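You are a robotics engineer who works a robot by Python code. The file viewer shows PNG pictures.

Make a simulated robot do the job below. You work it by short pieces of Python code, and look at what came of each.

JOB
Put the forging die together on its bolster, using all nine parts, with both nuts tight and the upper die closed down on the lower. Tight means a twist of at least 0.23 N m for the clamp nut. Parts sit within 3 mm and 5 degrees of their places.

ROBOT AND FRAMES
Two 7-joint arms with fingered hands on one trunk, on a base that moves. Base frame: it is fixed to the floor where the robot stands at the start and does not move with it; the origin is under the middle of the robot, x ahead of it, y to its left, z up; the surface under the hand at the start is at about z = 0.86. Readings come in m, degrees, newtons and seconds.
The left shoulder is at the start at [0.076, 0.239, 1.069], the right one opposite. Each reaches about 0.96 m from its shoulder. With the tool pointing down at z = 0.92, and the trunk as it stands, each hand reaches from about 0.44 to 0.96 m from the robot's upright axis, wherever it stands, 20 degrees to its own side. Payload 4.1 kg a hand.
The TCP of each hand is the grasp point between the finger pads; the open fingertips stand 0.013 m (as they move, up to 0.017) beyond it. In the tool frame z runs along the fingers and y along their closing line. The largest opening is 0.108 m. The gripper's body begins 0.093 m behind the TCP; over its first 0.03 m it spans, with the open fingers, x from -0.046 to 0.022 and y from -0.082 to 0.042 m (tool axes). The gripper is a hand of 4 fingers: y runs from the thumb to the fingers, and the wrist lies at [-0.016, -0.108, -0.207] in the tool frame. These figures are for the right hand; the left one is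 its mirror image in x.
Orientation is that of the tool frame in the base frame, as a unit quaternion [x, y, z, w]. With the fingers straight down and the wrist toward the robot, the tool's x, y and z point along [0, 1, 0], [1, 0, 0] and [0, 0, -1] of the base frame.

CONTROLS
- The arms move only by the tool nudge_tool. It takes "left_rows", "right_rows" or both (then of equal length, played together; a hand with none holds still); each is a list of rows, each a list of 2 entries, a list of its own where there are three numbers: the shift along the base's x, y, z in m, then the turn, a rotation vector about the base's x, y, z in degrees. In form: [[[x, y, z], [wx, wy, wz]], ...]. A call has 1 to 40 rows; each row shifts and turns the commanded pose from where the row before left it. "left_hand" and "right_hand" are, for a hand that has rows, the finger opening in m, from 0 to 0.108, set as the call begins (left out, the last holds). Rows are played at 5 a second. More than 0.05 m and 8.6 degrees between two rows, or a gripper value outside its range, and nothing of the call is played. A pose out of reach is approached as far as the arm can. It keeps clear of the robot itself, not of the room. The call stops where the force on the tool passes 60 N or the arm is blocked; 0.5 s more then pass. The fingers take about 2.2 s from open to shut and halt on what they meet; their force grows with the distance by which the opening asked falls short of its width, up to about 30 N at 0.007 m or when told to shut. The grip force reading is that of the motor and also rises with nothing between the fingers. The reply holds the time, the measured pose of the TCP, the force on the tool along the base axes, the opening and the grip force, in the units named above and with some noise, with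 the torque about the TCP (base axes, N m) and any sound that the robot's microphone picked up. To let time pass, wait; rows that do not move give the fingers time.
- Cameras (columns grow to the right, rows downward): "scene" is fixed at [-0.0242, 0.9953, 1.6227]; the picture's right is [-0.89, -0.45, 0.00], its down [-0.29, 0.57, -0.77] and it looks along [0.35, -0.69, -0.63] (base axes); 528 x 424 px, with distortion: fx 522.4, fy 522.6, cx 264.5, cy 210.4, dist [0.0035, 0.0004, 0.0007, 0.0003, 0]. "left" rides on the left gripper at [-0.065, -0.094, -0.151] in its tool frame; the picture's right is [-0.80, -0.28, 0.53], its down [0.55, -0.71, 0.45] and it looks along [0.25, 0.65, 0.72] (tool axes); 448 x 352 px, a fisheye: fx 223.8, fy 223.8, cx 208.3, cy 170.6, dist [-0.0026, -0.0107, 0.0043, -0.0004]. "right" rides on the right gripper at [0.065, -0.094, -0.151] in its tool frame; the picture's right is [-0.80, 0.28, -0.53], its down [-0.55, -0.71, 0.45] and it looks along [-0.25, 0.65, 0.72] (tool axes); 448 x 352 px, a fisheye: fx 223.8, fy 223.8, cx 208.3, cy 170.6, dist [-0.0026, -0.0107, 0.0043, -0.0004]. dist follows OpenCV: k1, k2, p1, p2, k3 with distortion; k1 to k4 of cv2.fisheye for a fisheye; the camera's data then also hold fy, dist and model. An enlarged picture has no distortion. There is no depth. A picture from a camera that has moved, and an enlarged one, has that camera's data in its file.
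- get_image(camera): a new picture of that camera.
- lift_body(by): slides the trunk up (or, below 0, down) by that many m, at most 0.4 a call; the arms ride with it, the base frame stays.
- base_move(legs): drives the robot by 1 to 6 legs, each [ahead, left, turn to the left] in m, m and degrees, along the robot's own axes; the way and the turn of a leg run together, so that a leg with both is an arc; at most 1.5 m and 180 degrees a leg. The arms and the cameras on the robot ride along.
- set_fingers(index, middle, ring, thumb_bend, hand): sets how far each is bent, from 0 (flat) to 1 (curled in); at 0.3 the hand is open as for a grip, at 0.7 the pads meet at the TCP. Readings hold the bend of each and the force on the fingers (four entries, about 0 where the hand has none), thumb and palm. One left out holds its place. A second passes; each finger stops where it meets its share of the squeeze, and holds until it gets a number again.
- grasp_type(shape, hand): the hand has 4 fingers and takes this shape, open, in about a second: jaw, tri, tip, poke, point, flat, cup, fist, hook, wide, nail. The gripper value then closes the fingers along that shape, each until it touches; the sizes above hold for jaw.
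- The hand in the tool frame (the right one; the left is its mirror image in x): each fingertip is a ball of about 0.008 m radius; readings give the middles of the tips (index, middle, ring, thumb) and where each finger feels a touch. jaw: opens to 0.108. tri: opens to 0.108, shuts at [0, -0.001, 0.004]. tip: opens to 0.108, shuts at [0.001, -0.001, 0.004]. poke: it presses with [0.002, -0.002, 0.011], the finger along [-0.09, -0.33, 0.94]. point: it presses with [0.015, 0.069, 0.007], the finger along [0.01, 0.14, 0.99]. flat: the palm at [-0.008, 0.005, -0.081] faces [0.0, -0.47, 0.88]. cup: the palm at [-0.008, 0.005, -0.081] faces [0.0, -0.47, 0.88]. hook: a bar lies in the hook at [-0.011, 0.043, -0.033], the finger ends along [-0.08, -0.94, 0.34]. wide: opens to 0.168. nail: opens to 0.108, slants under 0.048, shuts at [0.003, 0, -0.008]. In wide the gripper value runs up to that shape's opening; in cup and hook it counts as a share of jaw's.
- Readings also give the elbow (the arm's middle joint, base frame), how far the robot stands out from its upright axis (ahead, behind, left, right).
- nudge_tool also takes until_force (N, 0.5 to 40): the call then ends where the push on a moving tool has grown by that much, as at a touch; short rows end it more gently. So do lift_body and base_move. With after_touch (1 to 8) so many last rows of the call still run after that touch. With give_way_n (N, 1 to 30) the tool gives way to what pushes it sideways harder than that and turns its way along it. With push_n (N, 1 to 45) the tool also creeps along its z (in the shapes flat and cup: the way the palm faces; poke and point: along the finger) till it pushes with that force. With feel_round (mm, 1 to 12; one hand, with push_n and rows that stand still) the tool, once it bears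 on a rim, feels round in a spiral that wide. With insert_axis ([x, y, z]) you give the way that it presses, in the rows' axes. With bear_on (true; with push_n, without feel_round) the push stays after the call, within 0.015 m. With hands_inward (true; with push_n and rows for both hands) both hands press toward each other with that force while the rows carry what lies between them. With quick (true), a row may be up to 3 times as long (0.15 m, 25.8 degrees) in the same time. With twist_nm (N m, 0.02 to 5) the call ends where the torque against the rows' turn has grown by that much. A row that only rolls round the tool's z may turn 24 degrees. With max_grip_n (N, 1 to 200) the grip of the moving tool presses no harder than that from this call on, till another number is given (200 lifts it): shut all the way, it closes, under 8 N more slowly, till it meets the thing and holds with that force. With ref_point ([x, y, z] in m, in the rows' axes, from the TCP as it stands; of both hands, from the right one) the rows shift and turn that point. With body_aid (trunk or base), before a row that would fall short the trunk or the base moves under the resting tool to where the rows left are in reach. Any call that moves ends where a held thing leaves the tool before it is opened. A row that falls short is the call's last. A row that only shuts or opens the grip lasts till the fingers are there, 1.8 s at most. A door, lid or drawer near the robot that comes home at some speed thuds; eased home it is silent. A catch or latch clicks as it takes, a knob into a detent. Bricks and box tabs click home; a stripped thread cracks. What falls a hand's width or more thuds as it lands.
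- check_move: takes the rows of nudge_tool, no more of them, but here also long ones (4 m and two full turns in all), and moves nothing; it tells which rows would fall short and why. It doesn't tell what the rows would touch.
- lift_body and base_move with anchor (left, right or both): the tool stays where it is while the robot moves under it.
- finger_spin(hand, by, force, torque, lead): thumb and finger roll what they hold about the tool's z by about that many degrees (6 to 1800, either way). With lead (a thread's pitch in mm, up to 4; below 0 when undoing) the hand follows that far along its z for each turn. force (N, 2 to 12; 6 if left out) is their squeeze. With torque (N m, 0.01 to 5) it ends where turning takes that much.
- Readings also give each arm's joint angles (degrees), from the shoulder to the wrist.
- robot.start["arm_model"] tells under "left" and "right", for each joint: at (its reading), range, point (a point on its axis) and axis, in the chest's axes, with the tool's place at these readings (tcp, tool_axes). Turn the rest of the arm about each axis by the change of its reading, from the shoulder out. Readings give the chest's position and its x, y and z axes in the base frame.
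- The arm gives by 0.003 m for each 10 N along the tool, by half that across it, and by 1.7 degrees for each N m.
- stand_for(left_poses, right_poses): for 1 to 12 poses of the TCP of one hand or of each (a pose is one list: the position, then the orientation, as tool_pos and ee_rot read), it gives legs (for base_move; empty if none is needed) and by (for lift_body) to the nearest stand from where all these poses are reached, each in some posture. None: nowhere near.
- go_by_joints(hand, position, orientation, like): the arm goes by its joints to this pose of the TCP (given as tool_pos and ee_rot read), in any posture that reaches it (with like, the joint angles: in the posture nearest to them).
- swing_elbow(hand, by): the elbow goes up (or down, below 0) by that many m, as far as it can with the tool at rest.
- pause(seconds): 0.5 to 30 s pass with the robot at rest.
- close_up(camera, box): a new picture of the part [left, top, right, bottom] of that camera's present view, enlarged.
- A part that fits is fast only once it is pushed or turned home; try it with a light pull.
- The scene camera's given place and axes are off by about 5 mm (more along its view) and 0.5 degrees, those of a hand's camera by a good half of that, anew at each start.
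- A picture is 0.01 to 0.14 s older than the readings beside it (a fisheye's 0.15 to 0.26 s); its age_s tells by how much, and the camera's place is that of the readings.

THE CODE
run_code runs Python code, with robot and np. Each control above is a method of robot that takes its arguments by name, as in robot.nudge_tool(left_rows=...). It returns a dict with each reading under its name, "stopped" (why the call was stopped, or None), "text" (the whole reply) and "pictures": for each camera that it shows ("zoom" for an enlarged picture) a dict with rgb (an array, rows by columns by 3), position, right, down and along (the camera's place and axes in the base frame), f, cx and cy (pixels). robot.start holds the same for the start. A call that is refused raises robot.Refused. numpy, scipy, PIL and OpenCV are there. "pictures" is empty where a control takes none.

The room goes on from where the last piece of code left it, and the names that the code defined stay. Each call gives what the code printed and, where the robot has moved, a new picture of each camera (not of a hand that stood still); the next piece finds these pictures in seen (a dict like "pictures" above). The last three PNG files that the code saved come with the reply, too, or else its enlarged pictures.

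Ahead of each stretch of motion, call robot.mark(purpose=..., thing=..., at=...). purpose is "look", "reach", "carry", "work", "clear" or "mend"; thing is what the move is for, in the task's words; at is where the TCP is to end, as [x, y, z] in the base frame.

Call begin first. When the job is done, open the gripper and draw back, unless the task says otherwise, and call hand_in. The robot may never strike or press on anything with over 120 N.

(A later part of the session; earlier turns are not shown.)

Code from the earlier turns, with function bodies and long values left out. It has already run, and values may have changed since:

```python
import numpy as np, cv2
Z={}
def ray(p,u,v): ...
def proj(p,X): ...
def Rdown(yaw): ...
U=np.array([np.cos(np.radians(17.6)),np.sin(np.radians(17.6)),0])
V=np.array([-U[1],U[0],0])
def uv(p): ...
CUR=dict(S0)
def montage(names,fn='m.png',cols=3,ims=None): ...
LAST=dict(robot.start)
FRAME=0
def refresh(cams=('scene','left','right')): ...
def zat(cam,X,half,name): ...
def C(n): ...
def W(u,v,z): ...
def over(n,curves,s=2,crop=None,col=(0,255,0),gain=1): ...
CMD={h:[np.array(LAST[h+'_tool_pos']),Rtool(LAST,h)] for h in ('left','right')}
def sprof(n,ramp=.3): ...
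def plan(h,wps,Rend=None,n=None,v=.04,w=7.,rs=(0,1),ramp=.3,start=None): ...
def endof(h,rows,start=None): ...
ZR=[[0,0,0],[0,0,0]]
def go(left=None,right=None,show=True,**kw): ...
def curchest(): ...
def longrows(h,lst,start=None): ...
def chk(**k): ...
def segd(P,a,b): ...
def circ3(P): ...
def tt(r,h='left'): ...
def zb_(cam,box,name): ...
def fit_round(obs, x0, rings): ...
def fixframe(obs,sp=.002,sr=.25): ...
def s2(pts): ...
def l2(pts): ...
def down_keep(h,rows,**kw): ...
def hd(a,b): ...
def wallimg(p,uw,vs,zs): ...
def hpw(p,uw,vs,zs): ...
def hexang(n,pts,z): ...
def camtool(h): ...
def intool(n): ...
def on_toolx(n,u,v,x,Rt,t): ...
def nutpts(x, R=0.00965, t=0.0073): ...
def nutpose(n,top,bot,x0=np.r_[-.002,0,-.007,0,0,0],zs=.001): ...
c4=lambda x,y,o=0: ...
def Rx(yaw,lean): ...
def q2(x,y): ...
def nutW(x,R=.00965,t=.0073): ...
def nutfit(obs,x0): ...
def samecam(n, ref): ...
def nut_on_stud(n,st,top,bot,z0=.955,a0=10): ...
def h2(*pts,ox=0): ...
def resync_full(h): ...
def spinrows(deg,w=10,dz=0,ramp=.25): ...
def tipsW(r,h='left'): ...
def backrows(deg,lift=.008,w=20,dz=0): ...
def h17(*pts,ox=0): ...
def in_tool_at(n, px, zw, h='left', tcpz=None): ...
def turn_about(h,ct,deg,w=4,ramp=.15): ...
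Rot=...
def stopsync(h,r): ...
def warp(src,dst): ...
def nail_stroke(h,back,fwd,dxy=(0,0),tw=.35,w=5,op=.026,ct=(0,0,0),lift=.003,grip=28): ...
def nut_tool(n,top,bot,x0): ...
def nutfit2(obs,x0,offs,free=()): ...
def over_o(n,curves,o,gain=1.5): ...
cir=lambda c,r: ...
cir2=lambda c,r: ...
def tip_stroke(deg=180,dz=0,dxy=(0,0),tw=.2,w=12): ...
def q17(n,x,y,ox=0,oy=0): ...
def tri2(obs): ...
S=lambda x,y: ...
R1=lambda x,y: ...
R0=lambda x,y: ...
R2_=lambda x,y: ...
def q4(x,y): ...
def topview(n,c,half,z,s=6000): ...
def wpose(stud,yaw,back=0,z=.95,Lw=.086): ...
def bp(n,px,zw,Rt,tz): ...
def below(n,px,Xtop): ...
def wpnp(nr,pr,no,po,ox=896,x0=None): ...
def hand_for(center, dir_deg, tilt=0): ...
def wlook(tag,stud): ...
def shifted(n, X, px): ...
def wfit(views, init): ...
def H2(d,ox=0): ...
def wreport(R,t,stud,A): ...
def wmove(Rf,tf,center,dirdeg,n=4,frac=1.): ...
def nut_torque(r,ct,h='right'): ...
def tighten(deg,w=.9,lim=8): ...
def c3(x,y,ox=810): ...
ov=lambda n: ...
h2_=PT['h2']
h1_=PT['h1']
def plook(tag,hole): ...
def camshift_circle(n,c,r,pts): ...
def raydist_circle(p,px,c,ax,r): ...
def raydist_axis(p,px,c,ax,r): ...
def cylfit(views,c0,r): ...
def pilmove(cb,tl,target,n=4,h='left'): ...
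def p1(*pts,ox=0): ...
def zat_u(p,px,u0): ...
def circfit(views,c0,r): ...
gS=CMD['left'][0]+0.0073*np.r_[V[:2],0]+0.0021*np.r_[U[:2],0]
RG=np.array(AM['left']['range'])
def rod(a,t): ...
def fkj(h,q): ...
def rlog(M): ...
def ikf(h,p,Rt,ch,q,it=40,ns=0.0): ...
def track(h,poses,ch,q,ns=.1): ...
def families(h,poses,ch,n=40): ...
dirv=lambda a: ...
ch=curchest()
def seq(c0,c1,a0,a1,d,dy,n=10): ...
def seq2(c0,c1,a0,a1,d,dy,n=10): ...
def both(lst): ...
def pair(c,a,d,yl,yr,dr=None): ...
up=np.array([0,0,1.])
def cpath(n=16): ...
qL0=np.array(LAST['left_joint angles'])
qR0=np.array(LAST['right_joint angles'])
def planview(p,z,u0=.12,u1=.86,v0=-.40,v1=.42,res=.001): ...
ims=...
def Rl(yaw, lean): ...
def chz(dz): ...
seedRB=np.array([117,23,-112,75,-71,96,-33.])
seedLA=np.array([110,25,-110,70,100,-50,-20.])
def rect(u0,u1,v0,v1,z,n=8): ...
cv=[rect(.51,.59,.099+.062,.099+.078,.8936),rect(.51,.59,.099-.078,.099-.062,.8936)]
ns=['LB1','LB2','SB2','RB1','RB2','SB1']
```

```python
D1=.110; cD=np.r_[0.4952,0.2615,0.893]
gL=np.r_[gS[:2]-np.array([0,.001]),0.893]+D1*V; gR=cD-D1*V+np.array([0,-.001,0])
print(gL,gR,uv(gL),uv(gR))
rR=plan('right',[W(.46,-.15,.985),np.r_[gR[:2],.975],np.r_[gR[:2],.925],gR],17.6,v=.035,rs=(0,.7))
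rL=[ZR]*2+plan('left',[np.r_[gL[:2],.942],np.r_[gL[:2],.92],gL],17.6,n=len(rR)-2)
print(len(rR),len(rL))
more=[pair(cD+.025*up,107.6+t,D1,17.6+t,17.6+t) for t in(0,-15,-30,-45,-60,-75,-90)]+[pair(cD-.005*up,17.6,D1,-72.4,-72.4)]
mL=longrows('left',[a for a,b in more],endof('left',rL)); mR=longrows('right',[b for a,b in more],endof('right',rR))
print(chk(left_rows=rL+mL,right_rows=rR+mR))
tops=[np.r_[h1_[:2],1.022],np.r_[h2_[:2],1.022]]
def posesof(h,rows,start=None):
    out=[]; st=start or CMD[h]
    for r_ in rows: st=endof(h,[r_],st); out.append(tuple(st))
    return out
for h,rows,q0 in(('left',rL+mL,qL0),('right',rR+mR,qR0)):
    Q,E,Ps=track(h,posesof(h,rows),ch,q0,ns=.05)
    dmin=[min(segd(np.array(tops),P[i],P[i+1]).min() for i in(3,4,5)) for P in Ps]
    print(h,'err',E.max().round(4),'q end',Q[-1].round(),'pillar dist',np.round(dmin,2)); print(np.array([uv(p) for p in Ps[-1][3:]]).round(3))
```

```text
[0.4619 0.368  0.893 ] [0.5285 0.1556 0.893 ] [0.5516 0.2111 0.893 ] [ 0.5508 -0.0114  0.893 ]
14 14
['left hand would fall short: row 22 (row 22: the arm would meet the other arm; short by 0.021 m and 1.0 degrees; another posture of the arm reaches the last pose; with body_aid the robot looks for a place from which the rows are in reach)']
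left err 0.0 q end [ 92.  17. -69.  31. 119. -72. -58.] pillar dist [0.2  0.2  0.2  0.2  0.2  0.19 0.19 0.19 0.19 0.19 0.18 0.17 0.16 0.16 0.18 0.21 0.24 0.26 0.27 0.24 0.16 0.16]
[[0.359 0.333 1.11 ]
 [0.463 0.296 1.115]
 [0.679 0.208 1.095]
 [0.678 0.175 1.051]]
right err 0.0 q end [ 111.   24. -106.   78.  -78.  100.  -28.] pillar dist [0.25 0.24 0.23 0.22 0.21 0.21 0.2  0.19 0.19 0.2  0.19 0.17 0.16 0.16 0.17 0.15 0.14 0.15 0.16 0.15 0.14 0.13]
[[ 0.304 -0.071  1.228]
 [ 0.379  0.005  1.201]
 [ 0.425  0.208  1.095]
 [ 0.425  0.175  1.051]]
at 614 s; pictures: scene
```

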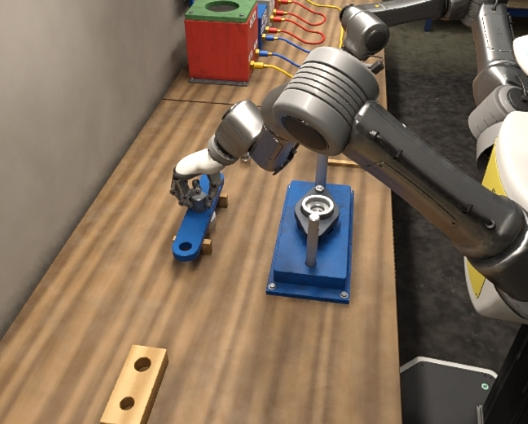

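```python
def test1(tend,du=0,dv=0,leanL=0,leanR=0,z=-.005):
    lst=[((gL+.06*up,Rl(17.6,leanL)),(W(.46,-.15,.985),Rl(25,leanR*.5))),((gL+.03*up,Rl(17.6,leanL)),(gR+.07*up,Rl(17.6,leanR))),((gL,Rl(17.6,leanL)),(gR,Rl(17.6,leanR)))]
    ts=np.linspace(0,tend,10)
    for k,t in enumerate(ts):
        c=cD+.025*up+(du*U+dv*V)*k/9; lst.append(pair(c,107.6+t,D1,Rl(17.6+t,leanL),Rl(17.6+t,leanR)))
    lst.append(pair(cD+z*up+du*U+dv*V,107.6+tend,D1,Rl(17.6+tend,leanL),Rl(17.6+tend,leanR)))
    return [x[:170] for x in chk(**both(lst))]
for a in[(-80,),(-85,),(-90,),(-95,),(-90,0,0,0,12),(-100,0,0,0,12),(-90,0,.02)]:
    print(a,test1(*a))
```

```text
(-80,) ['every row is in reach']
(-85,) ['every row is in reach']
(-90,) ['left hand would fall short: row 14 (row 14: the arm would meet the other arm; short by 0.019 m and 1.0 degrees; another posture of the arm reaches the last pose; with bod']
(-95,) ['left hand would fall short: row 13, 14 (row 13: the arm is stretched; short by 0.009 m and 5.0 degrees; no clear posture reaches the last pose from here; it does with the', 'right hand would fall short: row 13 (row 13: the arm would meet the other arm; short by 0.006 m and 3.0 degrees; the last pose is in reach with the trunk moved by 0.15 m;']
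(-90, 0, 0, 0, 12) ['every row is in reach']
(-100, 0, 0, 0, 12) ['left hand would fall short: row 13, 14 (row 13: the arm is stretched; short by 0.021 m and 12.0 degrees; no clear posture reaches the last pose from here; it does with th', 'right hand would fall short: row 13 (row 13: the arm would meet the other arm; short by 0.007 m and 4.0 degrees; the last pose is in reach with the trunk moved by 0.1 m; ']
(-90, 0, 0.02) ['every row is in reach']
at 614 s; pictures: scene
```

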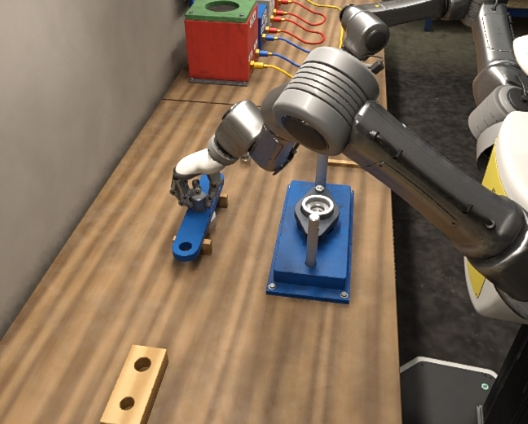

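```python
D2=.08
sR=np.array([88,23,-60,42,112,-78,-60.]); sL=np.array([98,47,-91,107,109,-37,-12.])
def mgn(Q): return np.minimum(Q-RG[:,0],RG[:,1]-Q).min()
def carry2(u1,v1,aend,dz=0,n=12,ztop=1.06):
    s=np.linspace(0,1,n); a=-80+(aend+80)*np.clip((s-.1)/.9,0,1); uu=.55+(u1-.55)*np.clip((s-.15)/.85,0,1); vv=.099+(v1-.099)*s; zz=.889+(ztop-.889)*np.minimum(1,s*1.05)
    cs=[(W(x,y,z),t) for x,y,z,t in zip(uu,vv,zz,a)]+[(W(u1,v1,z),aend) for z in(1.02,.98)]
    out={}
    for h,a0,y0,s0 in(('left',287.6,17.6,sL),('right',107.6,197.6,sR)):
        poses=[(c+D2*dirv(a0+t),Rdown(y0+t)) for c,t in cs]
        Q,E,Ps=track(h,[poses[0]]*3+poses,chz(dz),s0,ns=.2); out[h]=(Q[3:],E[3:],Ps[3:])
    return out
for dz in(0,.08):
  for u1,v1,ae in[(.42,.099,-180),(.44,.099,-180),(.46,.099,-180),(.42,.16,-180),(.44,.16,-180),(.42,.2,-180),(.40,.2,-180),(.44,.12,-165),(.44,.18,-165),(.42,.18,-165)]:
    o=carry2(u1,v1,ae,dz); print(dz,u1,v1,ae,[(h,round(o[h][1].max()*1000),round(mgn(o[h][0])),o[h][0][-3].round().astype(int).tolist()) for h in o])
```

```text
0 0.42 0.099 -180 [('left', 0, 6, [108, 39, -75, 79, 147, -109, -102]), ('right', 0, 8, [100, 65, -70, 132, 77, -85, 87])]
0 0.44 0.099 -180 [('left', 0, 4, [109, 37, -78, 73, 147, -111, -106]), ('right', 0, 11, [99, 63, -71, 129, 76, -84, 84])]
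0 0.46 0.099 -180 [('left', 0, 4, [112, 34, -86, 66, 150, -111, -113]), ('right', 0, 15, [99, 62, -71, 125, 75, -83, 82])]
0 0.42 0.16 -180 [('left', 0, 5, [108, 47, -78, 84, 149, -109, -106]), ('right', 0, 10, [104, 56, -73, 130, 76, -86, 93])]
0 0.44 0.16 -180 [('left', 0, 6, [113, 45, -87, 79, 151, -109, -113]), ('right', 0, 14, [103, 55, -74, 126, 76, -86, 91])]
0 0.42 0.2 -180 [('left', 0, 5, [108, 52, -80, 87, 149, -110, -109]), ('right', 0, 13, [107, 50, -75, 127, 77, -87, 97])]
0 0.4 0.2 -180 [('left', 0, 6, [107, 54, -78, 92, 150, -109, -105]), ('right', 0, 10, [108, 51, -74, 130, 78, -88, 99])]
0 0.44 0.12 -165 [('left', 0, 7, [97, 43, -59, 84, 141, -108, -82]), ('right', 0, 17, [96, 61, -68, 124, 77, -77, 68])]
0 0.44 0.18 -165 [('left', 0, 6, [96, 51, -61, 88, 144, -109, -86]), ('right', 0, 19, [100, 53, -70, 121, 75, -78, 74])]
0 0.42 0.18 -165 [('left', 0, 8, [94, 52, -58, 93, 144, -107, -83]), ('right', 0, 15, [100, 54, -70, 125, 76, -79, 76])]
0.08 0.42 0.099 -180 [('left', 0, 8, [96, 38, -68, 85, 138, -107, -99]), ('right', 0, 7, [82, 59, -63, 136, 63, -91, 88])]
0.08 0.44 0.099 -180 [('left', 0, 7, [97, 36, -70, 80, 137, -108, -102]), ('right', 0, 11, [81, 58, -63, 132, 62, -90, 86])]
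0.08 0.46 0.099 -180 [('left', 0, 5, [98, 34, -72, 74, 137, -110, -106]), ('right', 0, 15, [81, 57, -63, 128, 61, -89, 83])]
0.08 0.42 0.16 -180 [('left', 0, 8, [95, 46, -70, 91, 139, -107, -102]), ('right', 0, 10, [87, 51, -68, 133, 63, -93, 95])]
0.08 0.44 0.16 -180 [('left', 0, 7, [96, 44, -72, 85, 139, -108, -105]), ('right', 0, 13, [87, 50, -67, 130, 62, -93, 92])]
0.08 0.42 0.2 -180 [('left', 0, 7, [94, 51, -71, 93, 140, -108, -105]), ('right', 0, 12, [91, 45, -70, 131, 63, -94, 98])]
0.08 0.4 0.2 -180 [('left', 0, 9, [93, 52, -69, 98, 140, -106, -101]), ('right', 0, 9, [92, 46, -71, 134, 64, -95, 101])]
0.08 0.44 0.12 -165 [('left', 0, 13, [90, 43, -62, 90, 136, -102, -85]), ('right', 0, 16, [79, 56, -60, 127, 63, -83, 68])]
0.08 0.44 0.18 -165 [('left', 0, 12, [89, 50, -63, 94, 138, -103, -88]), ('right', 0, 19, [83, 48, -63, 124, 61, -85, 74])]
0.08 0.42 0.18 -165 [('left', 0, 14, [88, 52, -61, 99, 138, -101, -86]), ('right', 0, 15, [83, 49, -63, 128, 62, -86, 77])]
at 614 s; pictures: none, as the robot has not moved
```

```python
robot.mark(purpose='mend',thing='upper die',at=[float(x) for x in gL])
c=chk(left_rows=rL,right_rows=rR); print(c)
if c==['every row is in reach']:
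    r=go(rL,rR,left_hand=0.086,right_hand=0.086,max_grip_n=200); tt(r,'left'); tt(r,'right')
    refresh()
    zat('scene',np.r_[gL[:2],.895],35,'SgL'); zat('scene',np.r_[gR[:2],.895],35,'SgR'); zat('left',np.r_[gL[:2],.895],55,'LgL'); zat('right',np.r_[gR[:2],.895],55,'RgR')
    montage(['SgL','SgR','LgL','RgR'],'m.png',2)
```

```text
['every row is in reach']
t 618.7 stopped: None frame 193
   ["left joints allow a turn about the tool's z of: [50.0, -70.0]", "right joints allow a turn about the tool's z of: [140.0, -30.0]"]
  left [0.4639 0.3658 0.8928] yaw/tilt [17.15  0.3  -0.36] F [-0.2, -0.4, -0.8] M [0.01, 0.03, 0.03] open 0.0877 grip 0.0 ff [0.0, 0.0, 0.1, 0.0, 0.0, 0.0]
  right [0.5301 0.1592 0.8925] yaw/tilt [17.25 -0.67  0.06] F [-0.2, 0.3, 0.5] M [0.0, -0.02, 0.02] open 0.085 grip 0.0 ff [0.0, 0.0, 0.0, 0.0, 0.0, 0.1]
   cmd [0.4619 0.368  0.893 ] meas-cmd mm [ 2.  -2.2 -0.2] rot [-0.36 -0.3  -0.45] elbow [0.1426, 0.5534, 1.2865] q [116.8, 45.4, -124.4, 114.1, 59.2, -48.4, 112.4]
   cmd [0.5285 0.1556 0.893 ] meas-cmd mm [ 1.6  3.6 -0.5] rot [ 0.06  0.67 -0.35] elbow [0.3047, -0.1627, 1.2454] q [107.5, 52.9, -109.0, 89.7, -98.8, 45.8, -117.0]
   tips [[-0.0107, 0.0509, 0.0042], [0.0088, 0.0515, 0.0041], [0.0272, -0.0072, -0.0602], [0.006, -0.0518, 0.0029]] touch None meanF None
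   tips [[0.009, 0.0502, 0.0041], [-0.0108, 0.0506, 0.0034], [-0.0263, -0.0073, -0.0598], [-0.0057, -0.0509, 0.0025]] touch None meanF None
at 619 s; pictures: scene, right, left, m.png
```

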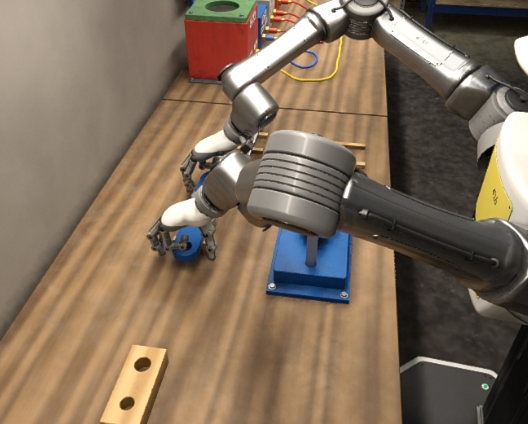

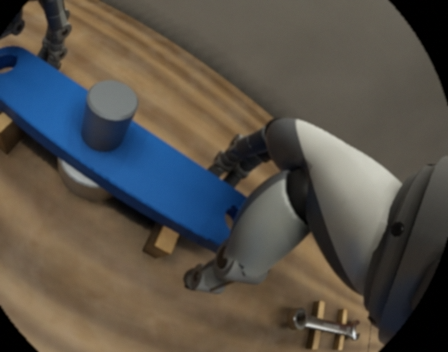

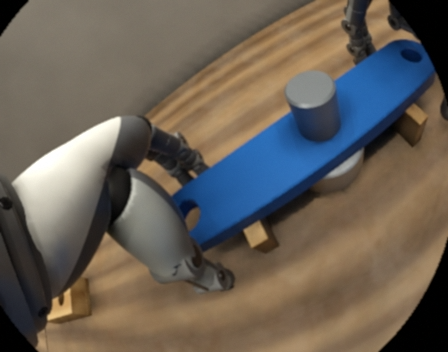

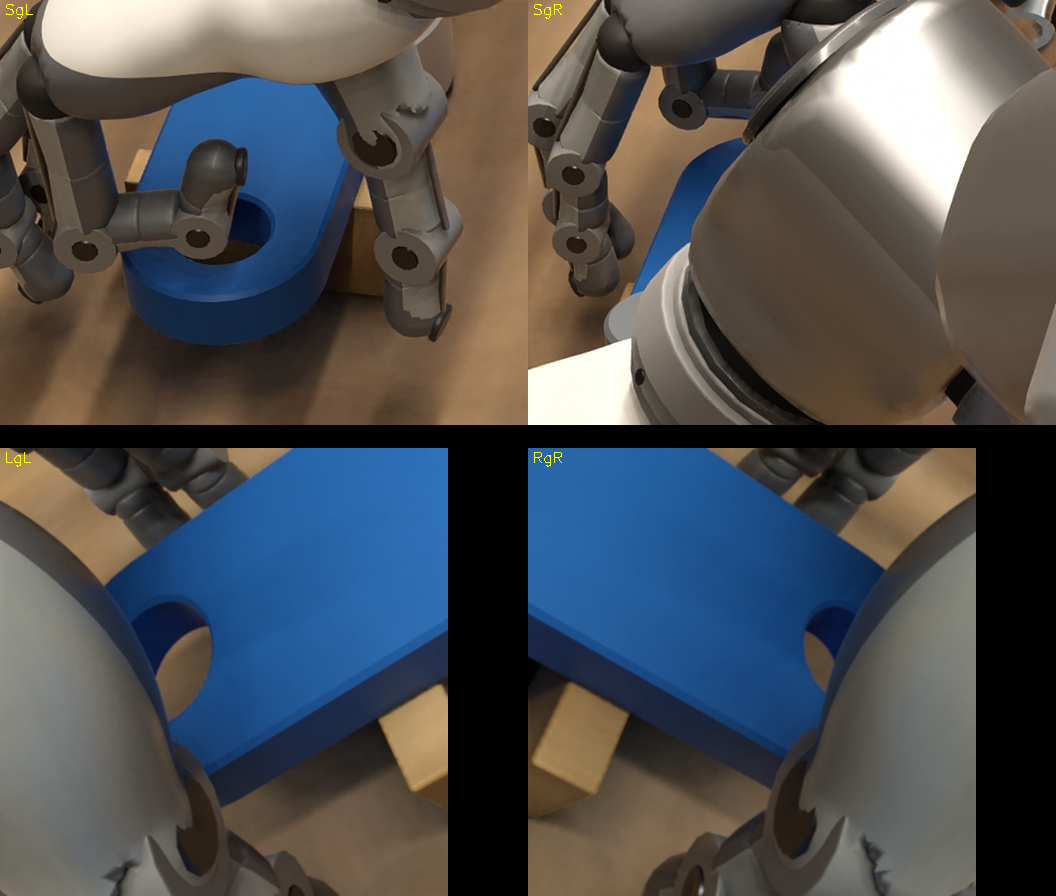

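```python
def tool_on(n,px,zt):
    p=intool(n); o,d=ray(p,*px); return o+d*(zt-o[2])/d[2]
for n,pts in(('LgL',[(415,344),(380,272)]),('RgR',[(69,345),(101,266)])):
    print(n,[tool_on(n,q,-.001).round(4) for q in pts])
zat('left',np.r_[cD[:2],.93],35,'Lsh'); zat('right',np.r_[cD[:2],.93],35,'Rsh')
cv=[cir(np.r_[cD[:2],.9499],.0135),cir(np.r_[cD[:2],.9127],.015),rect(uv(cD)[0]-.026,uv(cD)[0]+.026,uv(cD)[1]-.12,uv(cD)[1]+.12,.9115,n=40)]
montage(['Lsh','Rsh','LgL','RgR'],'m.png',2,[over(n,cv,s=1,gain=1.3) for n in['Lsh','Rsh','LgL','RgR']])
```

```text
LgL [array([-0.0246, -0.0403, -0.001 ]), array([-0.0241, -0.0255, -0.001 ])]
RgR [array([ 0.0204, -0.0417, -0.001 ]), array([ 0.0206, -0.0257, -0.001 ])]
at 619 s; pictures: m.png
```

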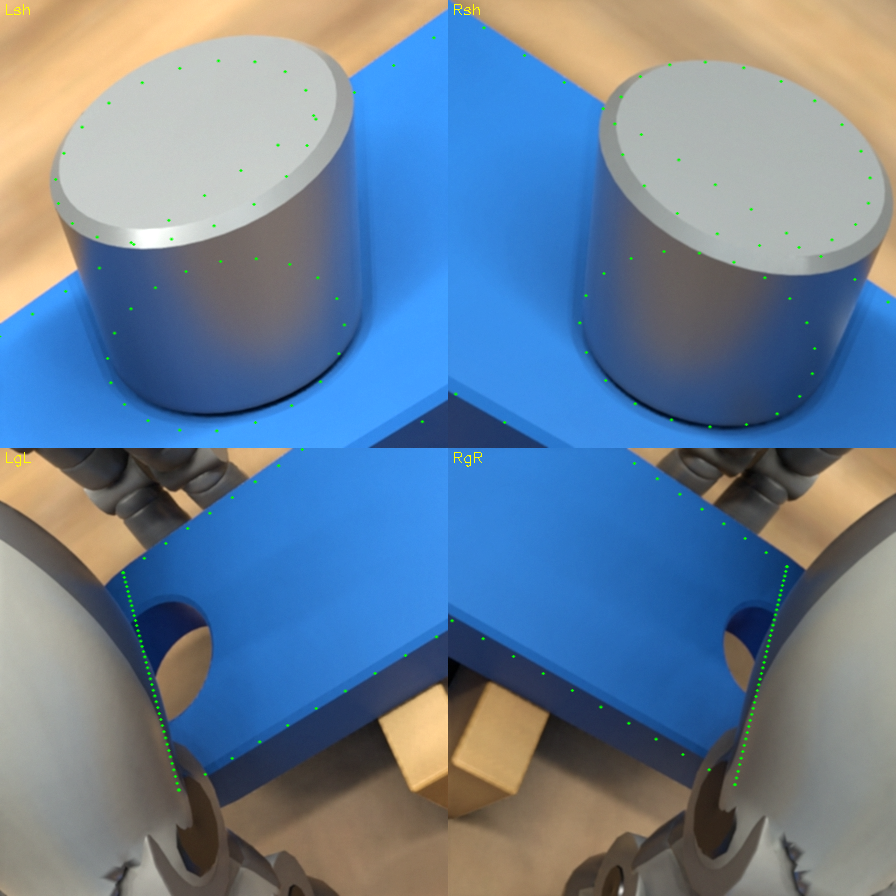

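```python
rr=[[[float(x) for x in -.0015*V],[0,0,0]]]+[ZR]*8
r=go([ZR]*9,rr,left_hand=0.0,right_hand=0.0,max_grip_n=200); tt(r,'left'); tt(r,'right')
refresh()
zat('scene',np.r_[gL[:2],.895],30,'SgL1'); zat('left',np.r_[gL[:2],.895],55,'LgL1'); zat('right',np.r_[gR[:2],.895],55,'RgR1'); zat('left',np.r_[gR[:2],.895],30,'LgR1')
boxL=[270,65,350,145]; boxR=[70,72,150,152]
zb_('left',boxL,'Ls0'); zb_('right',boxR,'Rs0')
montage(['SgL1','LgR1','LgL1','RgR1','Ls0','Rs0'],'m.png',3)
```

```text
t 621.0 stopped: None frame 194
   ["left joints allow a turn about the tool's z of: [50.0, -80.0]", "right joints allow a turn about the tool's z of: [140.0, -30.0]"]
  left [0.4614 0.3665 0.8886] yaw/tilt [17.25 -0.11 -0.34] F [-1.9, 0.1, -2.7] M [-0.11, 0.24, 0.15] open 0.0404 grip 30.4 ff [14.0, 8.0, 0.1, 0.0, 21.8, 0.0]
  right [0.5304 0.1569 0.8902] yaw/tilt [17.25 -0.96 -0.15] F [-2.9, -2.8, 0.0] M [-0.04, 0.17, -0.01] open 0.0401 grip 30.1 ff [10.5, 7.1, 0.0, 0.0, 19.4, 0.0]
   cmd [0.4619 0.368  0.893 ] meas-cmd mm [-0.5 -1.5 -4.4] rot [-0.35  0.11 -0.35] elbow [0.1435, 0.5525, 1.2863] q [116.6, 45.5, -124.5, 114.3, 59.2, -48.4, 112.5]
   cmd [0.5289 0.1542 0.893 ] meas-cmd mm [ 1.5  2.7 -2.8] rot [-0.15  0.96 -0.35] elbow [0.3026, -0.1646, 1.2422] q [107.3, 53.0, -109.0, 89.8, -98.7, 45.7, -117.2]
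   tips [[-0.01, 0.0262, 0.0026], [0.0101, 0.0205, 0.0018], [0.0267, -0.0083, -0.0628], [0.0015, -0.0268, 0.0022]] touch [[-0.0102, 0.0292, -0.0078], [0.0093, 0.0273, -0.006], None, [0.0023, -0.0253, -0.0079]] meanF [0.26, 0.03, -0.05]
   tips [[0.0093, 0.0253, 0.0041], [-0.0098, 0.0218, 0.0028], [-0.0275, -0.0062, -0.0629], [-0.0023, -0.0282, 0.002]] touch [[0.0106, 0.0283, -0.0076], [-0.0095, 0.0269, -0.0075], None, [-0.0025, -0.0258, -0.0059]] meanF [-0.25, 0.1, 0.05]
at 621 s; pictures: scene, right, left, m.png
```

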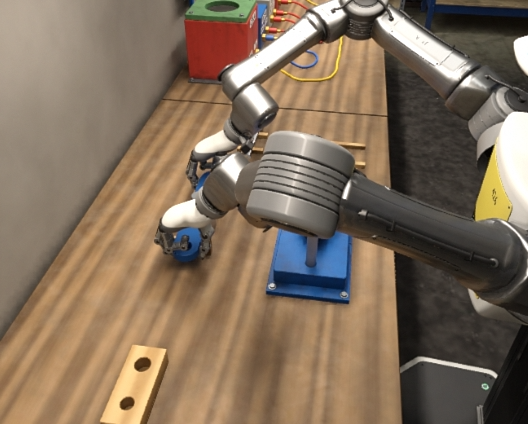

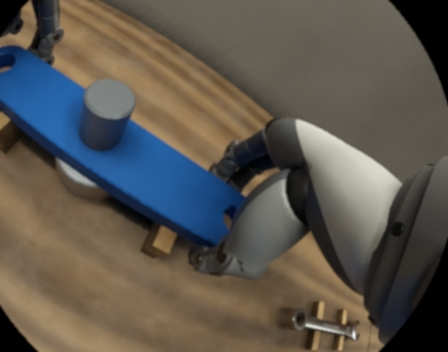

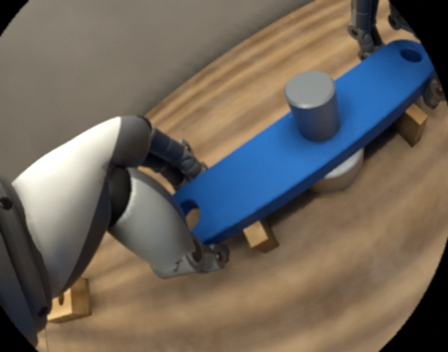

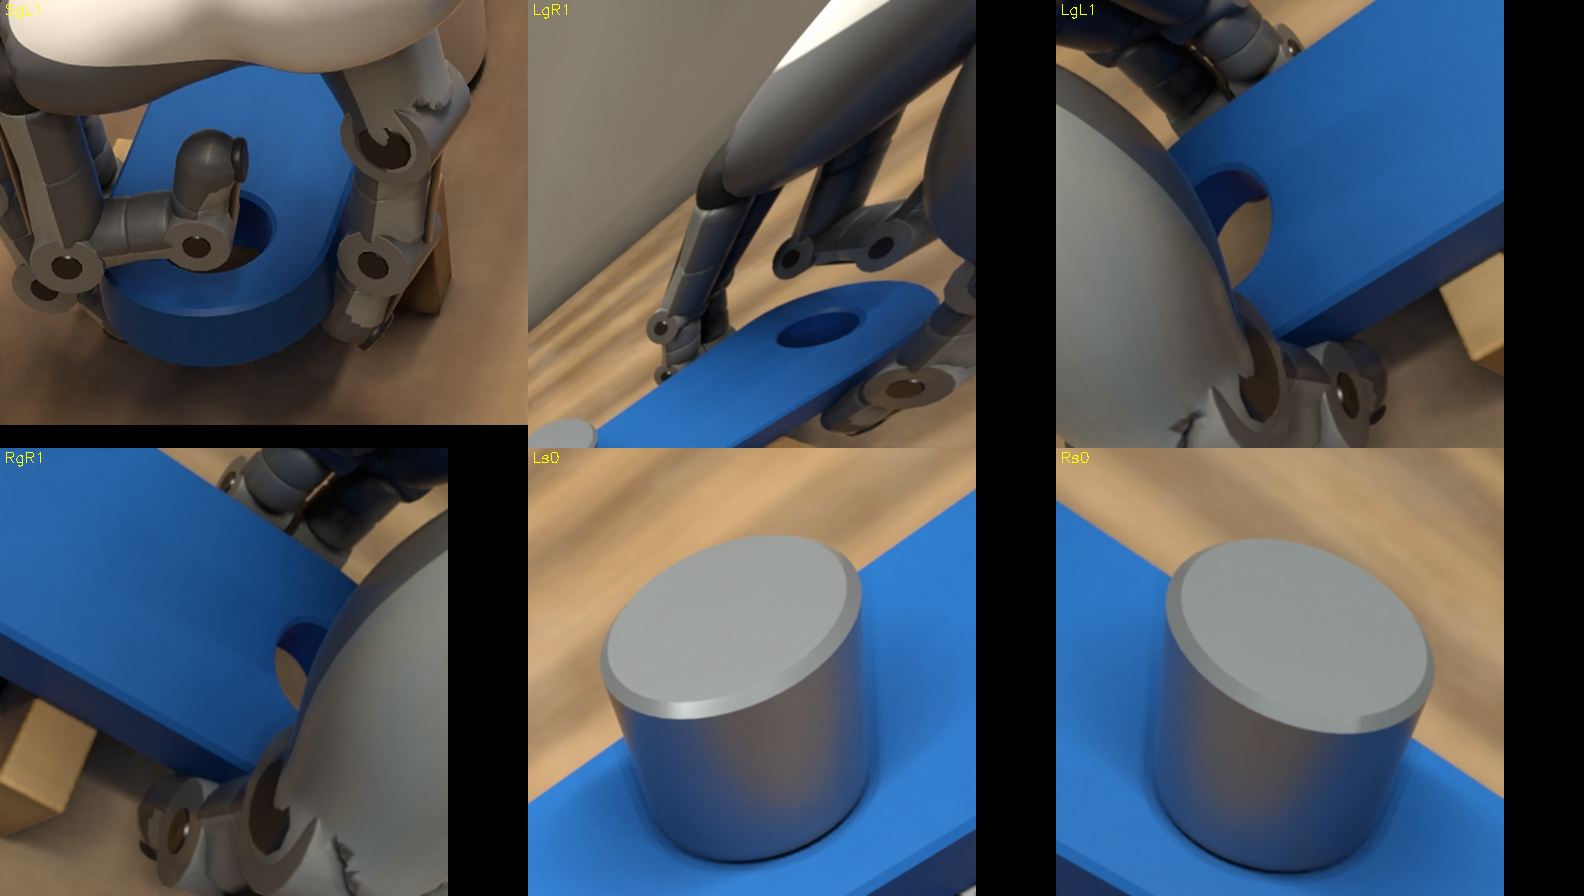

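```python
robot.mark(purpose='carry',thing='upper die',at=[float(x) for x in cD+D1*dirv(27.6)-.004*up])
rows=[[[0,0,d],[0,0,0]] for d in(.002,.004,.006,.007,.006,.003)]+[ZR]*2
r=go(rows,rows); tt(r,'left'); tt(r,'right')
refresh()
zat('scene',np.r_[gL[:2],.905],30,'SgL2'); zat('left',np.r_[gR[:2],.915],30,'LgR2')
zb_('left',boxL,'Ls1'); zb_('right',boxR,'Rs1')
montage(['SgL2','LgR2','Ls1','Rs1'],'m.png',2)
```

```text
t 623.8 stopped: None frame 195
   ["left joints allow a turn about the tool's z of: [40.0, -70.0]", "right joints allow a turn about the tool's z of: [140.0, -30.0]"]
  left [0.4624 0.368  0.9214] yaw/tilt [17.57  0.05 -0.32] F [1.2, 2.4, -15.0] M [-0.08, 0.05, 0.16] open 0.0329 grip 29.9 ff [20.0, 7.9, 0.0, 0.0, 28.0, 0.0]
  right [0.5306 0.1575 0.9193] yaw/tilt [17.09 -0.76  0.13] F [0.0, -1.8, -14.8] M [0.03, 0.03, -0.16] open 0.0315 grip 30.3 ff [20.3, 9.6, 0.0, 0.0, 31.2, 0.1]
   cmd [0.4619 0.368  0.921 ] meas-cmd mm [0.5 0.  0.4] rot [-0.32 -0.05 -0.03] elbow [0.1283, 0.5533, 1.31] q [120.1, 46.9, -123.8, 115.1, 63.7, -48.9, 109.5]
   cmd [0.5289 0.1542 0.921 ] meas-cmd mm [ 1.7  3.3 -1.7] rot [ 0.13  0.76 -0.51] elbow [0.2968, -0.1712, 1.256] q [109.4, 54.5, -107.8, 90.2, -96.2, 47.9, -119.4]
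   tips [[-0.0091, 0.0255, 0.0043], [0.0103, 0.0178, 0.002], [0.0271, -0.0051, -0.0708], [0.0022, -0.0263, 0.0023]] touch [[-0.0114, 0.0302, -0.0101], [0.0087, 0.0301, -0.0114], None, [0.0017, -0.0237, -0.0073]] meanF [0.3, 0.8, -13.92]
   tips [[0.0105, 0.026, 0.0039], [-0.0094, 0.0177, 0.0027], [-0.0268, -0.0052, -0.0705], [-0.0022, -0.026, 0.0016]] touch [[0.0112, 0.0303, -0.0109], [-0.0095, 0.0301, -0.0111], None, [-0.001, -0.0238, -0.0066]] meanF [-0.03, -0.86, -14.84]
at 624 s; pictures: scene, right, left, m.png
```

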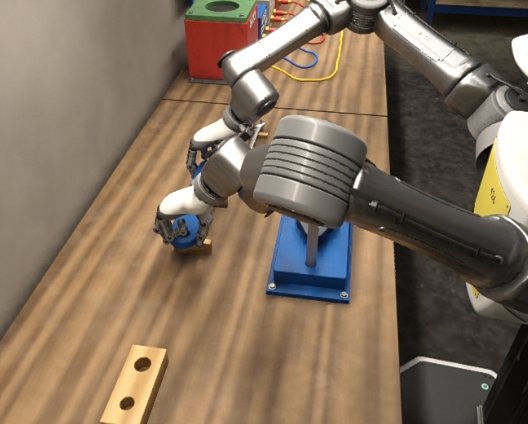

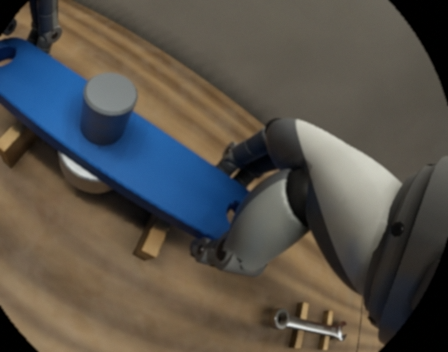

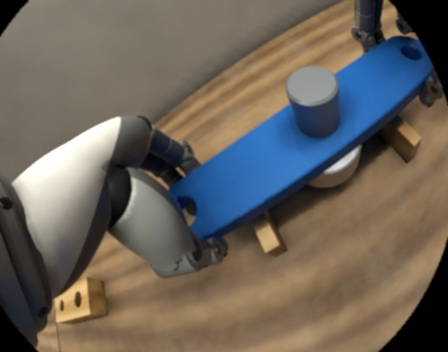

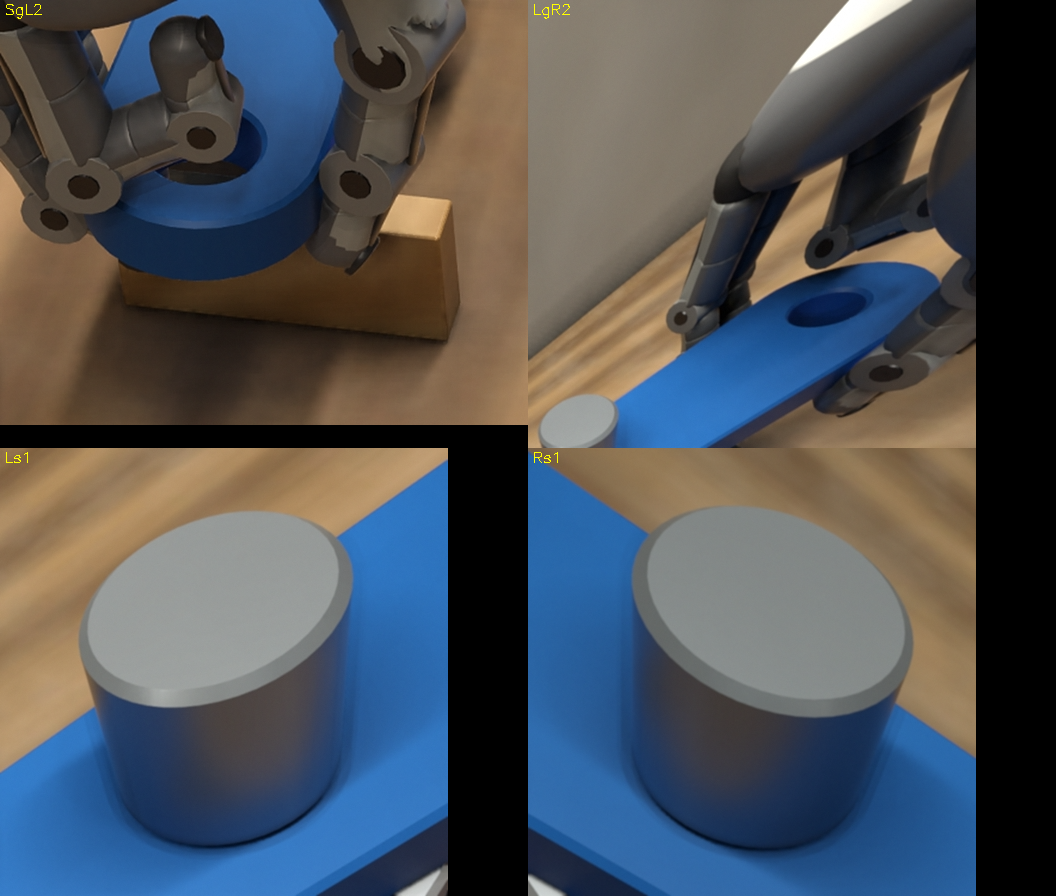

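```python
def rigid(path,start=None):
    # path: list of (centre shift from start, turn in deg); rows for both hands moving as one body
    st={h:(start[h] if start else CMD[h]) for h in('left','right')}; c0=(st['left'][0]+st['right'][0])/2; out={}
    for h in st:
        prev=st[h][0]; pa=0; rows=[]
        for sh,a in path:
            p=c0+np.array(sh)+Rot.from_euler('z',a,degrees=True).apply(st[h][0]-c0)
            rows.append([[float(x) for x in p-prev],[0,0,float(a-pa)]]); prev=p; pa=a
        out[h]=rows
    return out['left'],out['right']
n=18; s=sprof(n,.3)[1:]; ang=list(-80*s)+[-80]*7
zz=[0]*14+list(-np.cumsum([.001,.003,.005,.006,.006,.004,.003,.003,.002,.002,0]))
path=[(np.array([0,0,z]),a) for z,a in zip(zz,ang)]
print([(round(z,3),round(a)) for z,a in zip(zz,ang)])
a_,b_=rigid(path); c=chk(left_rows=a_,right_rows=b_); print(c)
if c==['every row is in reach']:
    r=go(a_+[ZR],b_+[ZR]); tt(r,'left'); tt(r,'right')
    refresh(); zat('scene',np.r_[cD[:2],.89],70,'Sm'); zb_('left',[220,20,440,240],'Lm'); zb_('right',[0,20,220,240],'Rm')
    montage(['Sm','Lm','Rm'],'m.png',3)
```

```text
[(0, -1), (0, -3), (0, -7), (0, -12), (0, -17), (0, -23), (0, -29), (0, -34), (0, -40), (0, -46), (0, -51), (0, -57), (0, -63), (0, -68), (np.float64(-0.001), -73), (np.float64(-0.004), -77), (np.float64(-0.009), -79), (np.float64(-0.015), -80), (np.float64(-0.021), -80), (np.float64(-0.025), -80), (np.float64(-0.028), -80), (np.float64(-0.031), -80), (np.float64(-0.033), -80), (np.float64(-0.035), -80), (np.float64(-0.035), -80)]
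['every row is in reach']
t 629.5 stopped: None frame 196
   ["left joints allow a turn about the tool's z of: [10.0, -30.0]", "right joints allow a turn about the tool's z of: [240.0, -110.0]"]
  left [0.5958 0.3108 0.8855] yaw/tilt [-62.71  -0.75  -0.3 ] F [2.1, 3.2, -14.0] M [0.01, 0.02, 0.1] open 0.0319 grip 29.9 ff [20.4, 5.7, 0.0, 0.0, 28.2, 0.0]
  right [0.3966 0.2124 0.8852] yaw/tilt [-63.18  -0.02   0.58] F [-1.2, -1.9, -15.2] M [0.09, 0.0, -0.42] open 0.0311 grip 30.0 ff [22.1, 8.3, 0.0, 0.0, 30.0, 0.1]
   cmd [0.5949 0.3127 0.886 ] meas-cmd mm [ 0.9 -1.9 -0.5] rot [-0.3   0.75 -0.31] elbow [0.2188, 0.4938, 1.1294] q [92.7, 27.8, -79.9, 51.7, 121.7, -58.7, -40.6]
   cmd [0.396  0.2096 0.886 ] meas-cmd mm [ 0.6  2.8 -0.8] rot [ 0.58  0.03 -0.78] elbow [0.2965, 0.0102, 1.2615] q [115.8, 27.8, -111.7, 86.0, -77.9, 90.4, -33.3]
   tips [[-0.0109, 0.0251, 0.0024], [0.0105, 0.0178, 0.0036], [0.0271, -0.0051, -0.0708], [0.0019, -0.0252, 0.0006]] touch [[-0.0114, 0.0302, -0.0115], [0.0078, 0.0304, -0.0109], None, [0.0014, -0.0239, -0.0066]] meanF [1.37, 2.1, -14.44]
   tips [[0.0094, 0.0253, 0.0032], [-0.0089, 0.0195, 0.0038], [-0.0268, -0.0052, -0.0705], [-0.0021, -0.0251, 0.0021]] touch [[0.0106, 0.0314, -0.0115], [-0.009, 0.0298, -0.011], None, [-0.0013, -0.0232, -0.0065]] meanF [-1.3, -2.37, -14.21]
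at 630 s; pictures: scene, right, left, m.png
```

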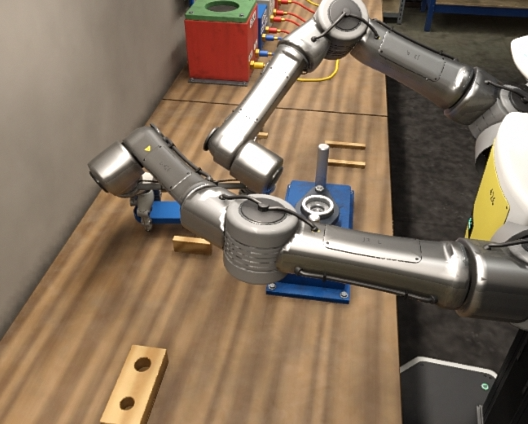

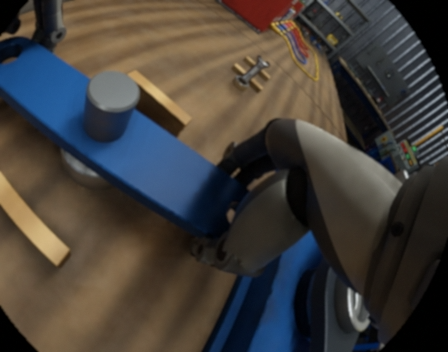

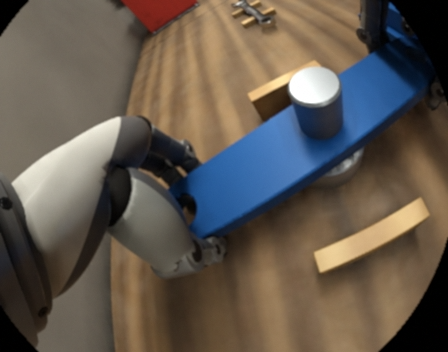

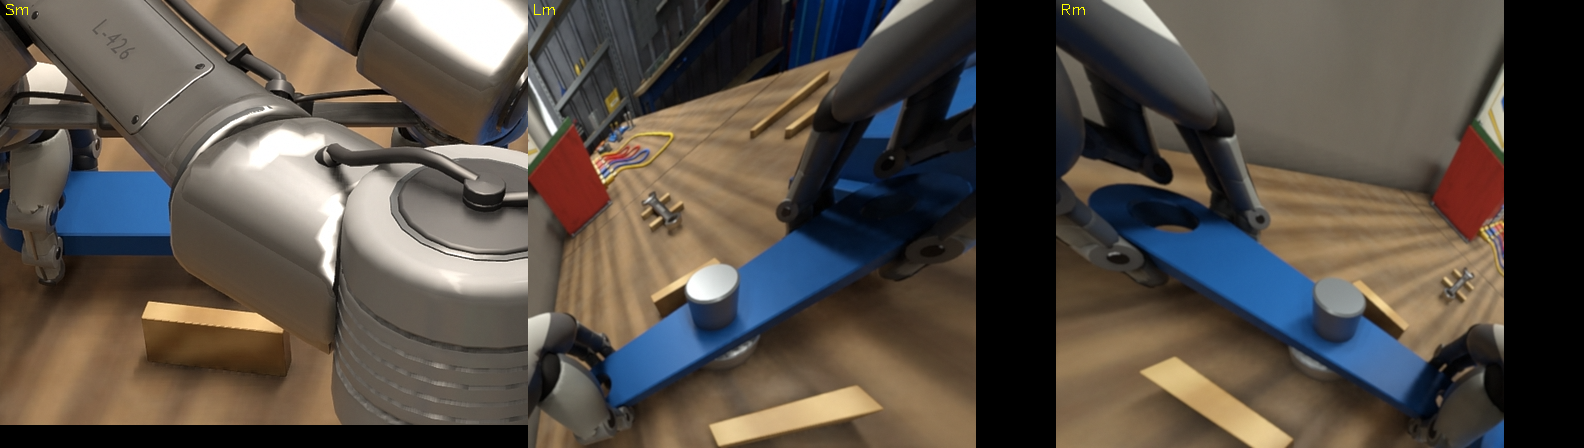

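```python
rows=[[[0,0,-d],[0,0,0]] for d in(.002,.002,.002,.0015,.001)]+[ZR]*2
r=go(rows,rows); tt(r,'left'); tt(r,'right')
refresh(); zb_('left',[280,110,390,220],'Lm'); zb_('right',[30,110,140,220],'Rm'); zat('scene',CMD['left'][0],25,'Sm')
montage(['Sm','Lm','Rm'],'m.png',3)
```

```text
t 631.4 stopped: None frame 197
   ["left joints allow a turn about the tool's z of: [10.0, -30.0]", "right joints allow a turn about the tool's z of: [240.0, -110.0]"]
  left [0.596  0.3106 0.8798] yaw/tilt [-62.71  -0.67  -0.16] F [2.9, 0.3, -7.4] M [0.06, 0.09, 0.08] open 0.0343 grip 30.0 ff [20.6, 8.2, 0.0, 0.1, 24.1, 0.0]
  right [0.397  0.2118 0.8799] yaw/tilt [-63.18  -0.07   0.81] F [-1.7, -5.5, -5.1] M [0.16, 0.06, -0.32] open 0.033 grip 30.4 ff [23.0, 9.7, 0.1, 0.0, 25.2, 0.0]
   cmd [0.5949 0.3127 0.8775] meas-cmd mm [ 1.1 -2.1  2.3] rot [-0.16  0.67 -0.31] elbow [0.2228, 0.4904, 1.1251] q [92.2, 27.1, -79.9, 50.6, 121.6, -58.6, -41.2]
   cmd [0.396  0.2096 0.8775] meas-cmd mm [1.  2.2 2.4] rot [ 0.81  0.08 -0.78] elbow [0.2995, 0.0121, 1.2612] q [115.2, 27.5, -111.9, 85.8, -78.4, 89.9, -33.2]
   tips [[-0.01, 0.0253, 0.0027], [0.0093, 0.0174, 0.0031], [0.0271, -0.0051, -0.0708], [0.0014, -0.0221, 0.0016]] touch [[-0.011, 0.0304, -0.0109], [0.0081, 0.0302, -0.0109], None, [0.001, -0.0239, -0.0108]] meanF [2.89, 0.31, -7.69]
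   tips [[0.0104, 0.0262, 0.0024], [-0.0089, 0.0195, 0.0038], [-0.0268, -0.0052, -0.0705], [-0.0011, -0.0235, 0.0021]] touch [[0.011, 0.0308, -0.0106], [-0.0092, 0.0308, -0.0113], None, [-0.0011, -0.0234, -0.0105]] meanF [-1.89, -6.08, -4.54]
at 631 s; pictures: scene, right, left, m.png
```

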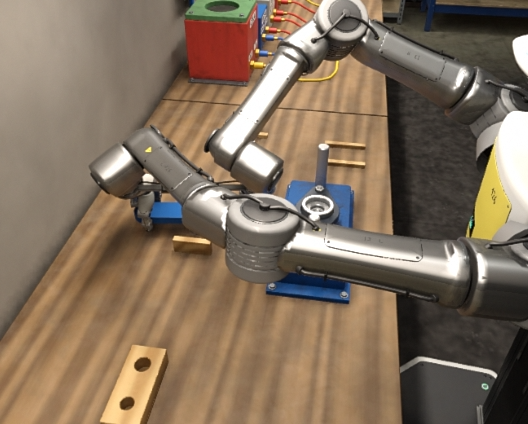

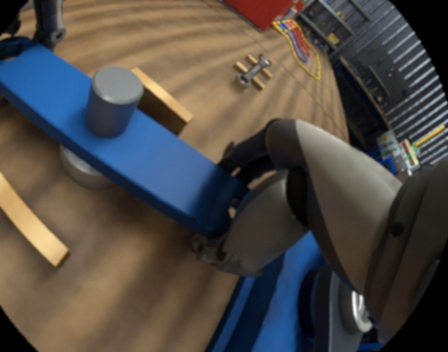

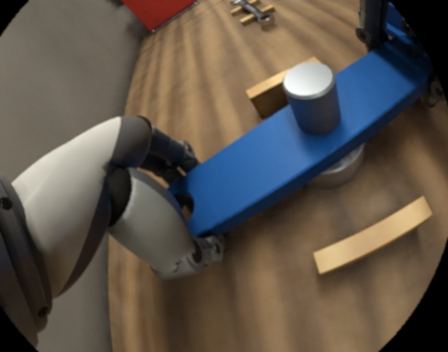

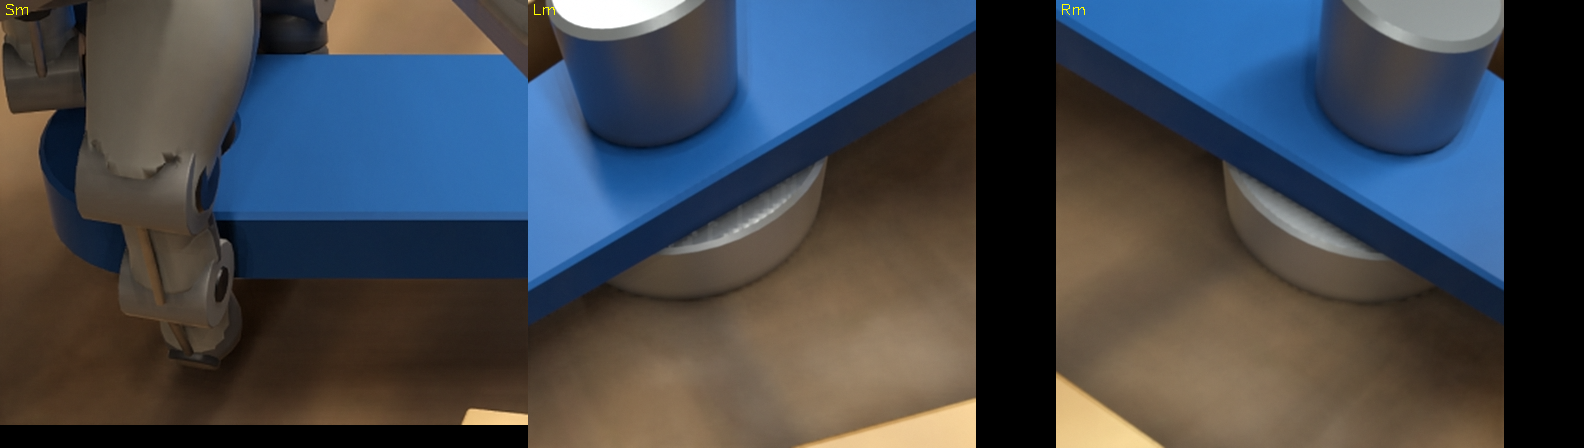

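```python
ch=curchest(); qL0=np.array(LAST['left_joint angles']); qR0=np.array(LAST['right_joint angles'])
def jpath(h,qa,qb,n=13):
    c,Rc=ch; out=[]
    for s in np.linspace(0,1,n):
        x,R,P,J=fkj(h,qa+(qb-qa)*s); out.append((uv(Rc@x+c),uv(Rc@P[5]+c),uv(Rc@P[3]+c)))
    return np.array(out)
for S_,ys,E_,ye in[(W(.47,-.08,1.02),-62,W(.56,-.04,1.02),117.6),(W(.47,-.08,1.02),-30,W(.50,-.08,1.02),90),(W(.46,-.10,1.02),0,W(.50,-.08,1.02),100),(W(.46,-.10,1.02),-90,W(.52,-.06,1.02),117.6)]:
    poses=[(CMD['right'][0]+(S_-CMD['right'][0])*s,Rdown(-62.4+(ys+62.4)*s)) for s in np.linspace(0,1,8)]
    Q,E,Ps=track('right',poses,ch,qR0,ns=.05); qa=Q[-1]
    qb,e,P=ikf('right',E_,Rdown(ye),ch,[100,45,-80,80,112,-60,-30],it=60,ns=.1)
    J=jpath('right',qa,qb); T=J[:,0]; d=segd(T,uv(S_),uv(E_))
    print(ys,ye,'qa',qa.round(),'qb',qb.round(),E.max().round(4),round(e,4),'maxdev',d.max().round(3)); print(T[::2].round(2).tolist())
```

```text
-62 117.6 qa [ 123.   50. -114.   87.  -82.   95.  -57.] qb [ 94.  48. -67.  64. 130. -89. -64.] 0.0007 0.0007 maxdev 0.404
[[0.47, -0.08, 1.02], [0.49, 0.14, 1.07], [0.57, 0.23, 1.25], [0.7, 0.11, 1.37], [0.78, -0.05, 1.27], [0.72, -0.09, 1.09], [0.56, -0.04, 1.02]]
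-30 90 qa [ 123.   59. -109.   98.  -93.   82.  -79.] qb [ 94.  69. -73.  96. 125. -64. -33.] 0.0007 0.0007 maxdev 0.369
[[0.47, -0.08, 1.02], [0.43, 0.1, 1.06], [0.47, 0.18, 1.22], [0.59, 0.1, 1.33], [0.68, -0.03, 1.27], [0.65, -0.1, 1.12], [0.5, -0.08, 1.02]]
0 100 qa [ 120.   72. -106.  106.  -96.   66. -108.] qb [ 92.  66. -70.  91. 129. -72. -44.] 0.0007 0.0007 maxdev 0.376
[[0.46, -0.1, 1.02], [0.44, 0.08, 1.11], [0.49, 0.12, 1.28], [0.61, 0.02, 1.37], [0.69, -0.11, 1.28], [0.65, -0.14, 1.11], [0.5, -0.08, 1.02]]
-90 117.6 qa [ 122.   47. -119.   78.  -71.  104.  -39.] qb [ 92.  56. -67.  76. 132. -85. -61.] 0.0007 0.0007 maxdev 0.387
[[0.46, -0.1, 1.02], [0.49, 0.11, 1.05], [0.58, 0.2, 1.22], [0.71, 0.09, 1.32], [0.77, -0.06, 1.24], [0.69, -0.1, 1.08], [0.52, -0.06, 1.02]]
at 631 s; pictures: none, as the robot has not moved
```

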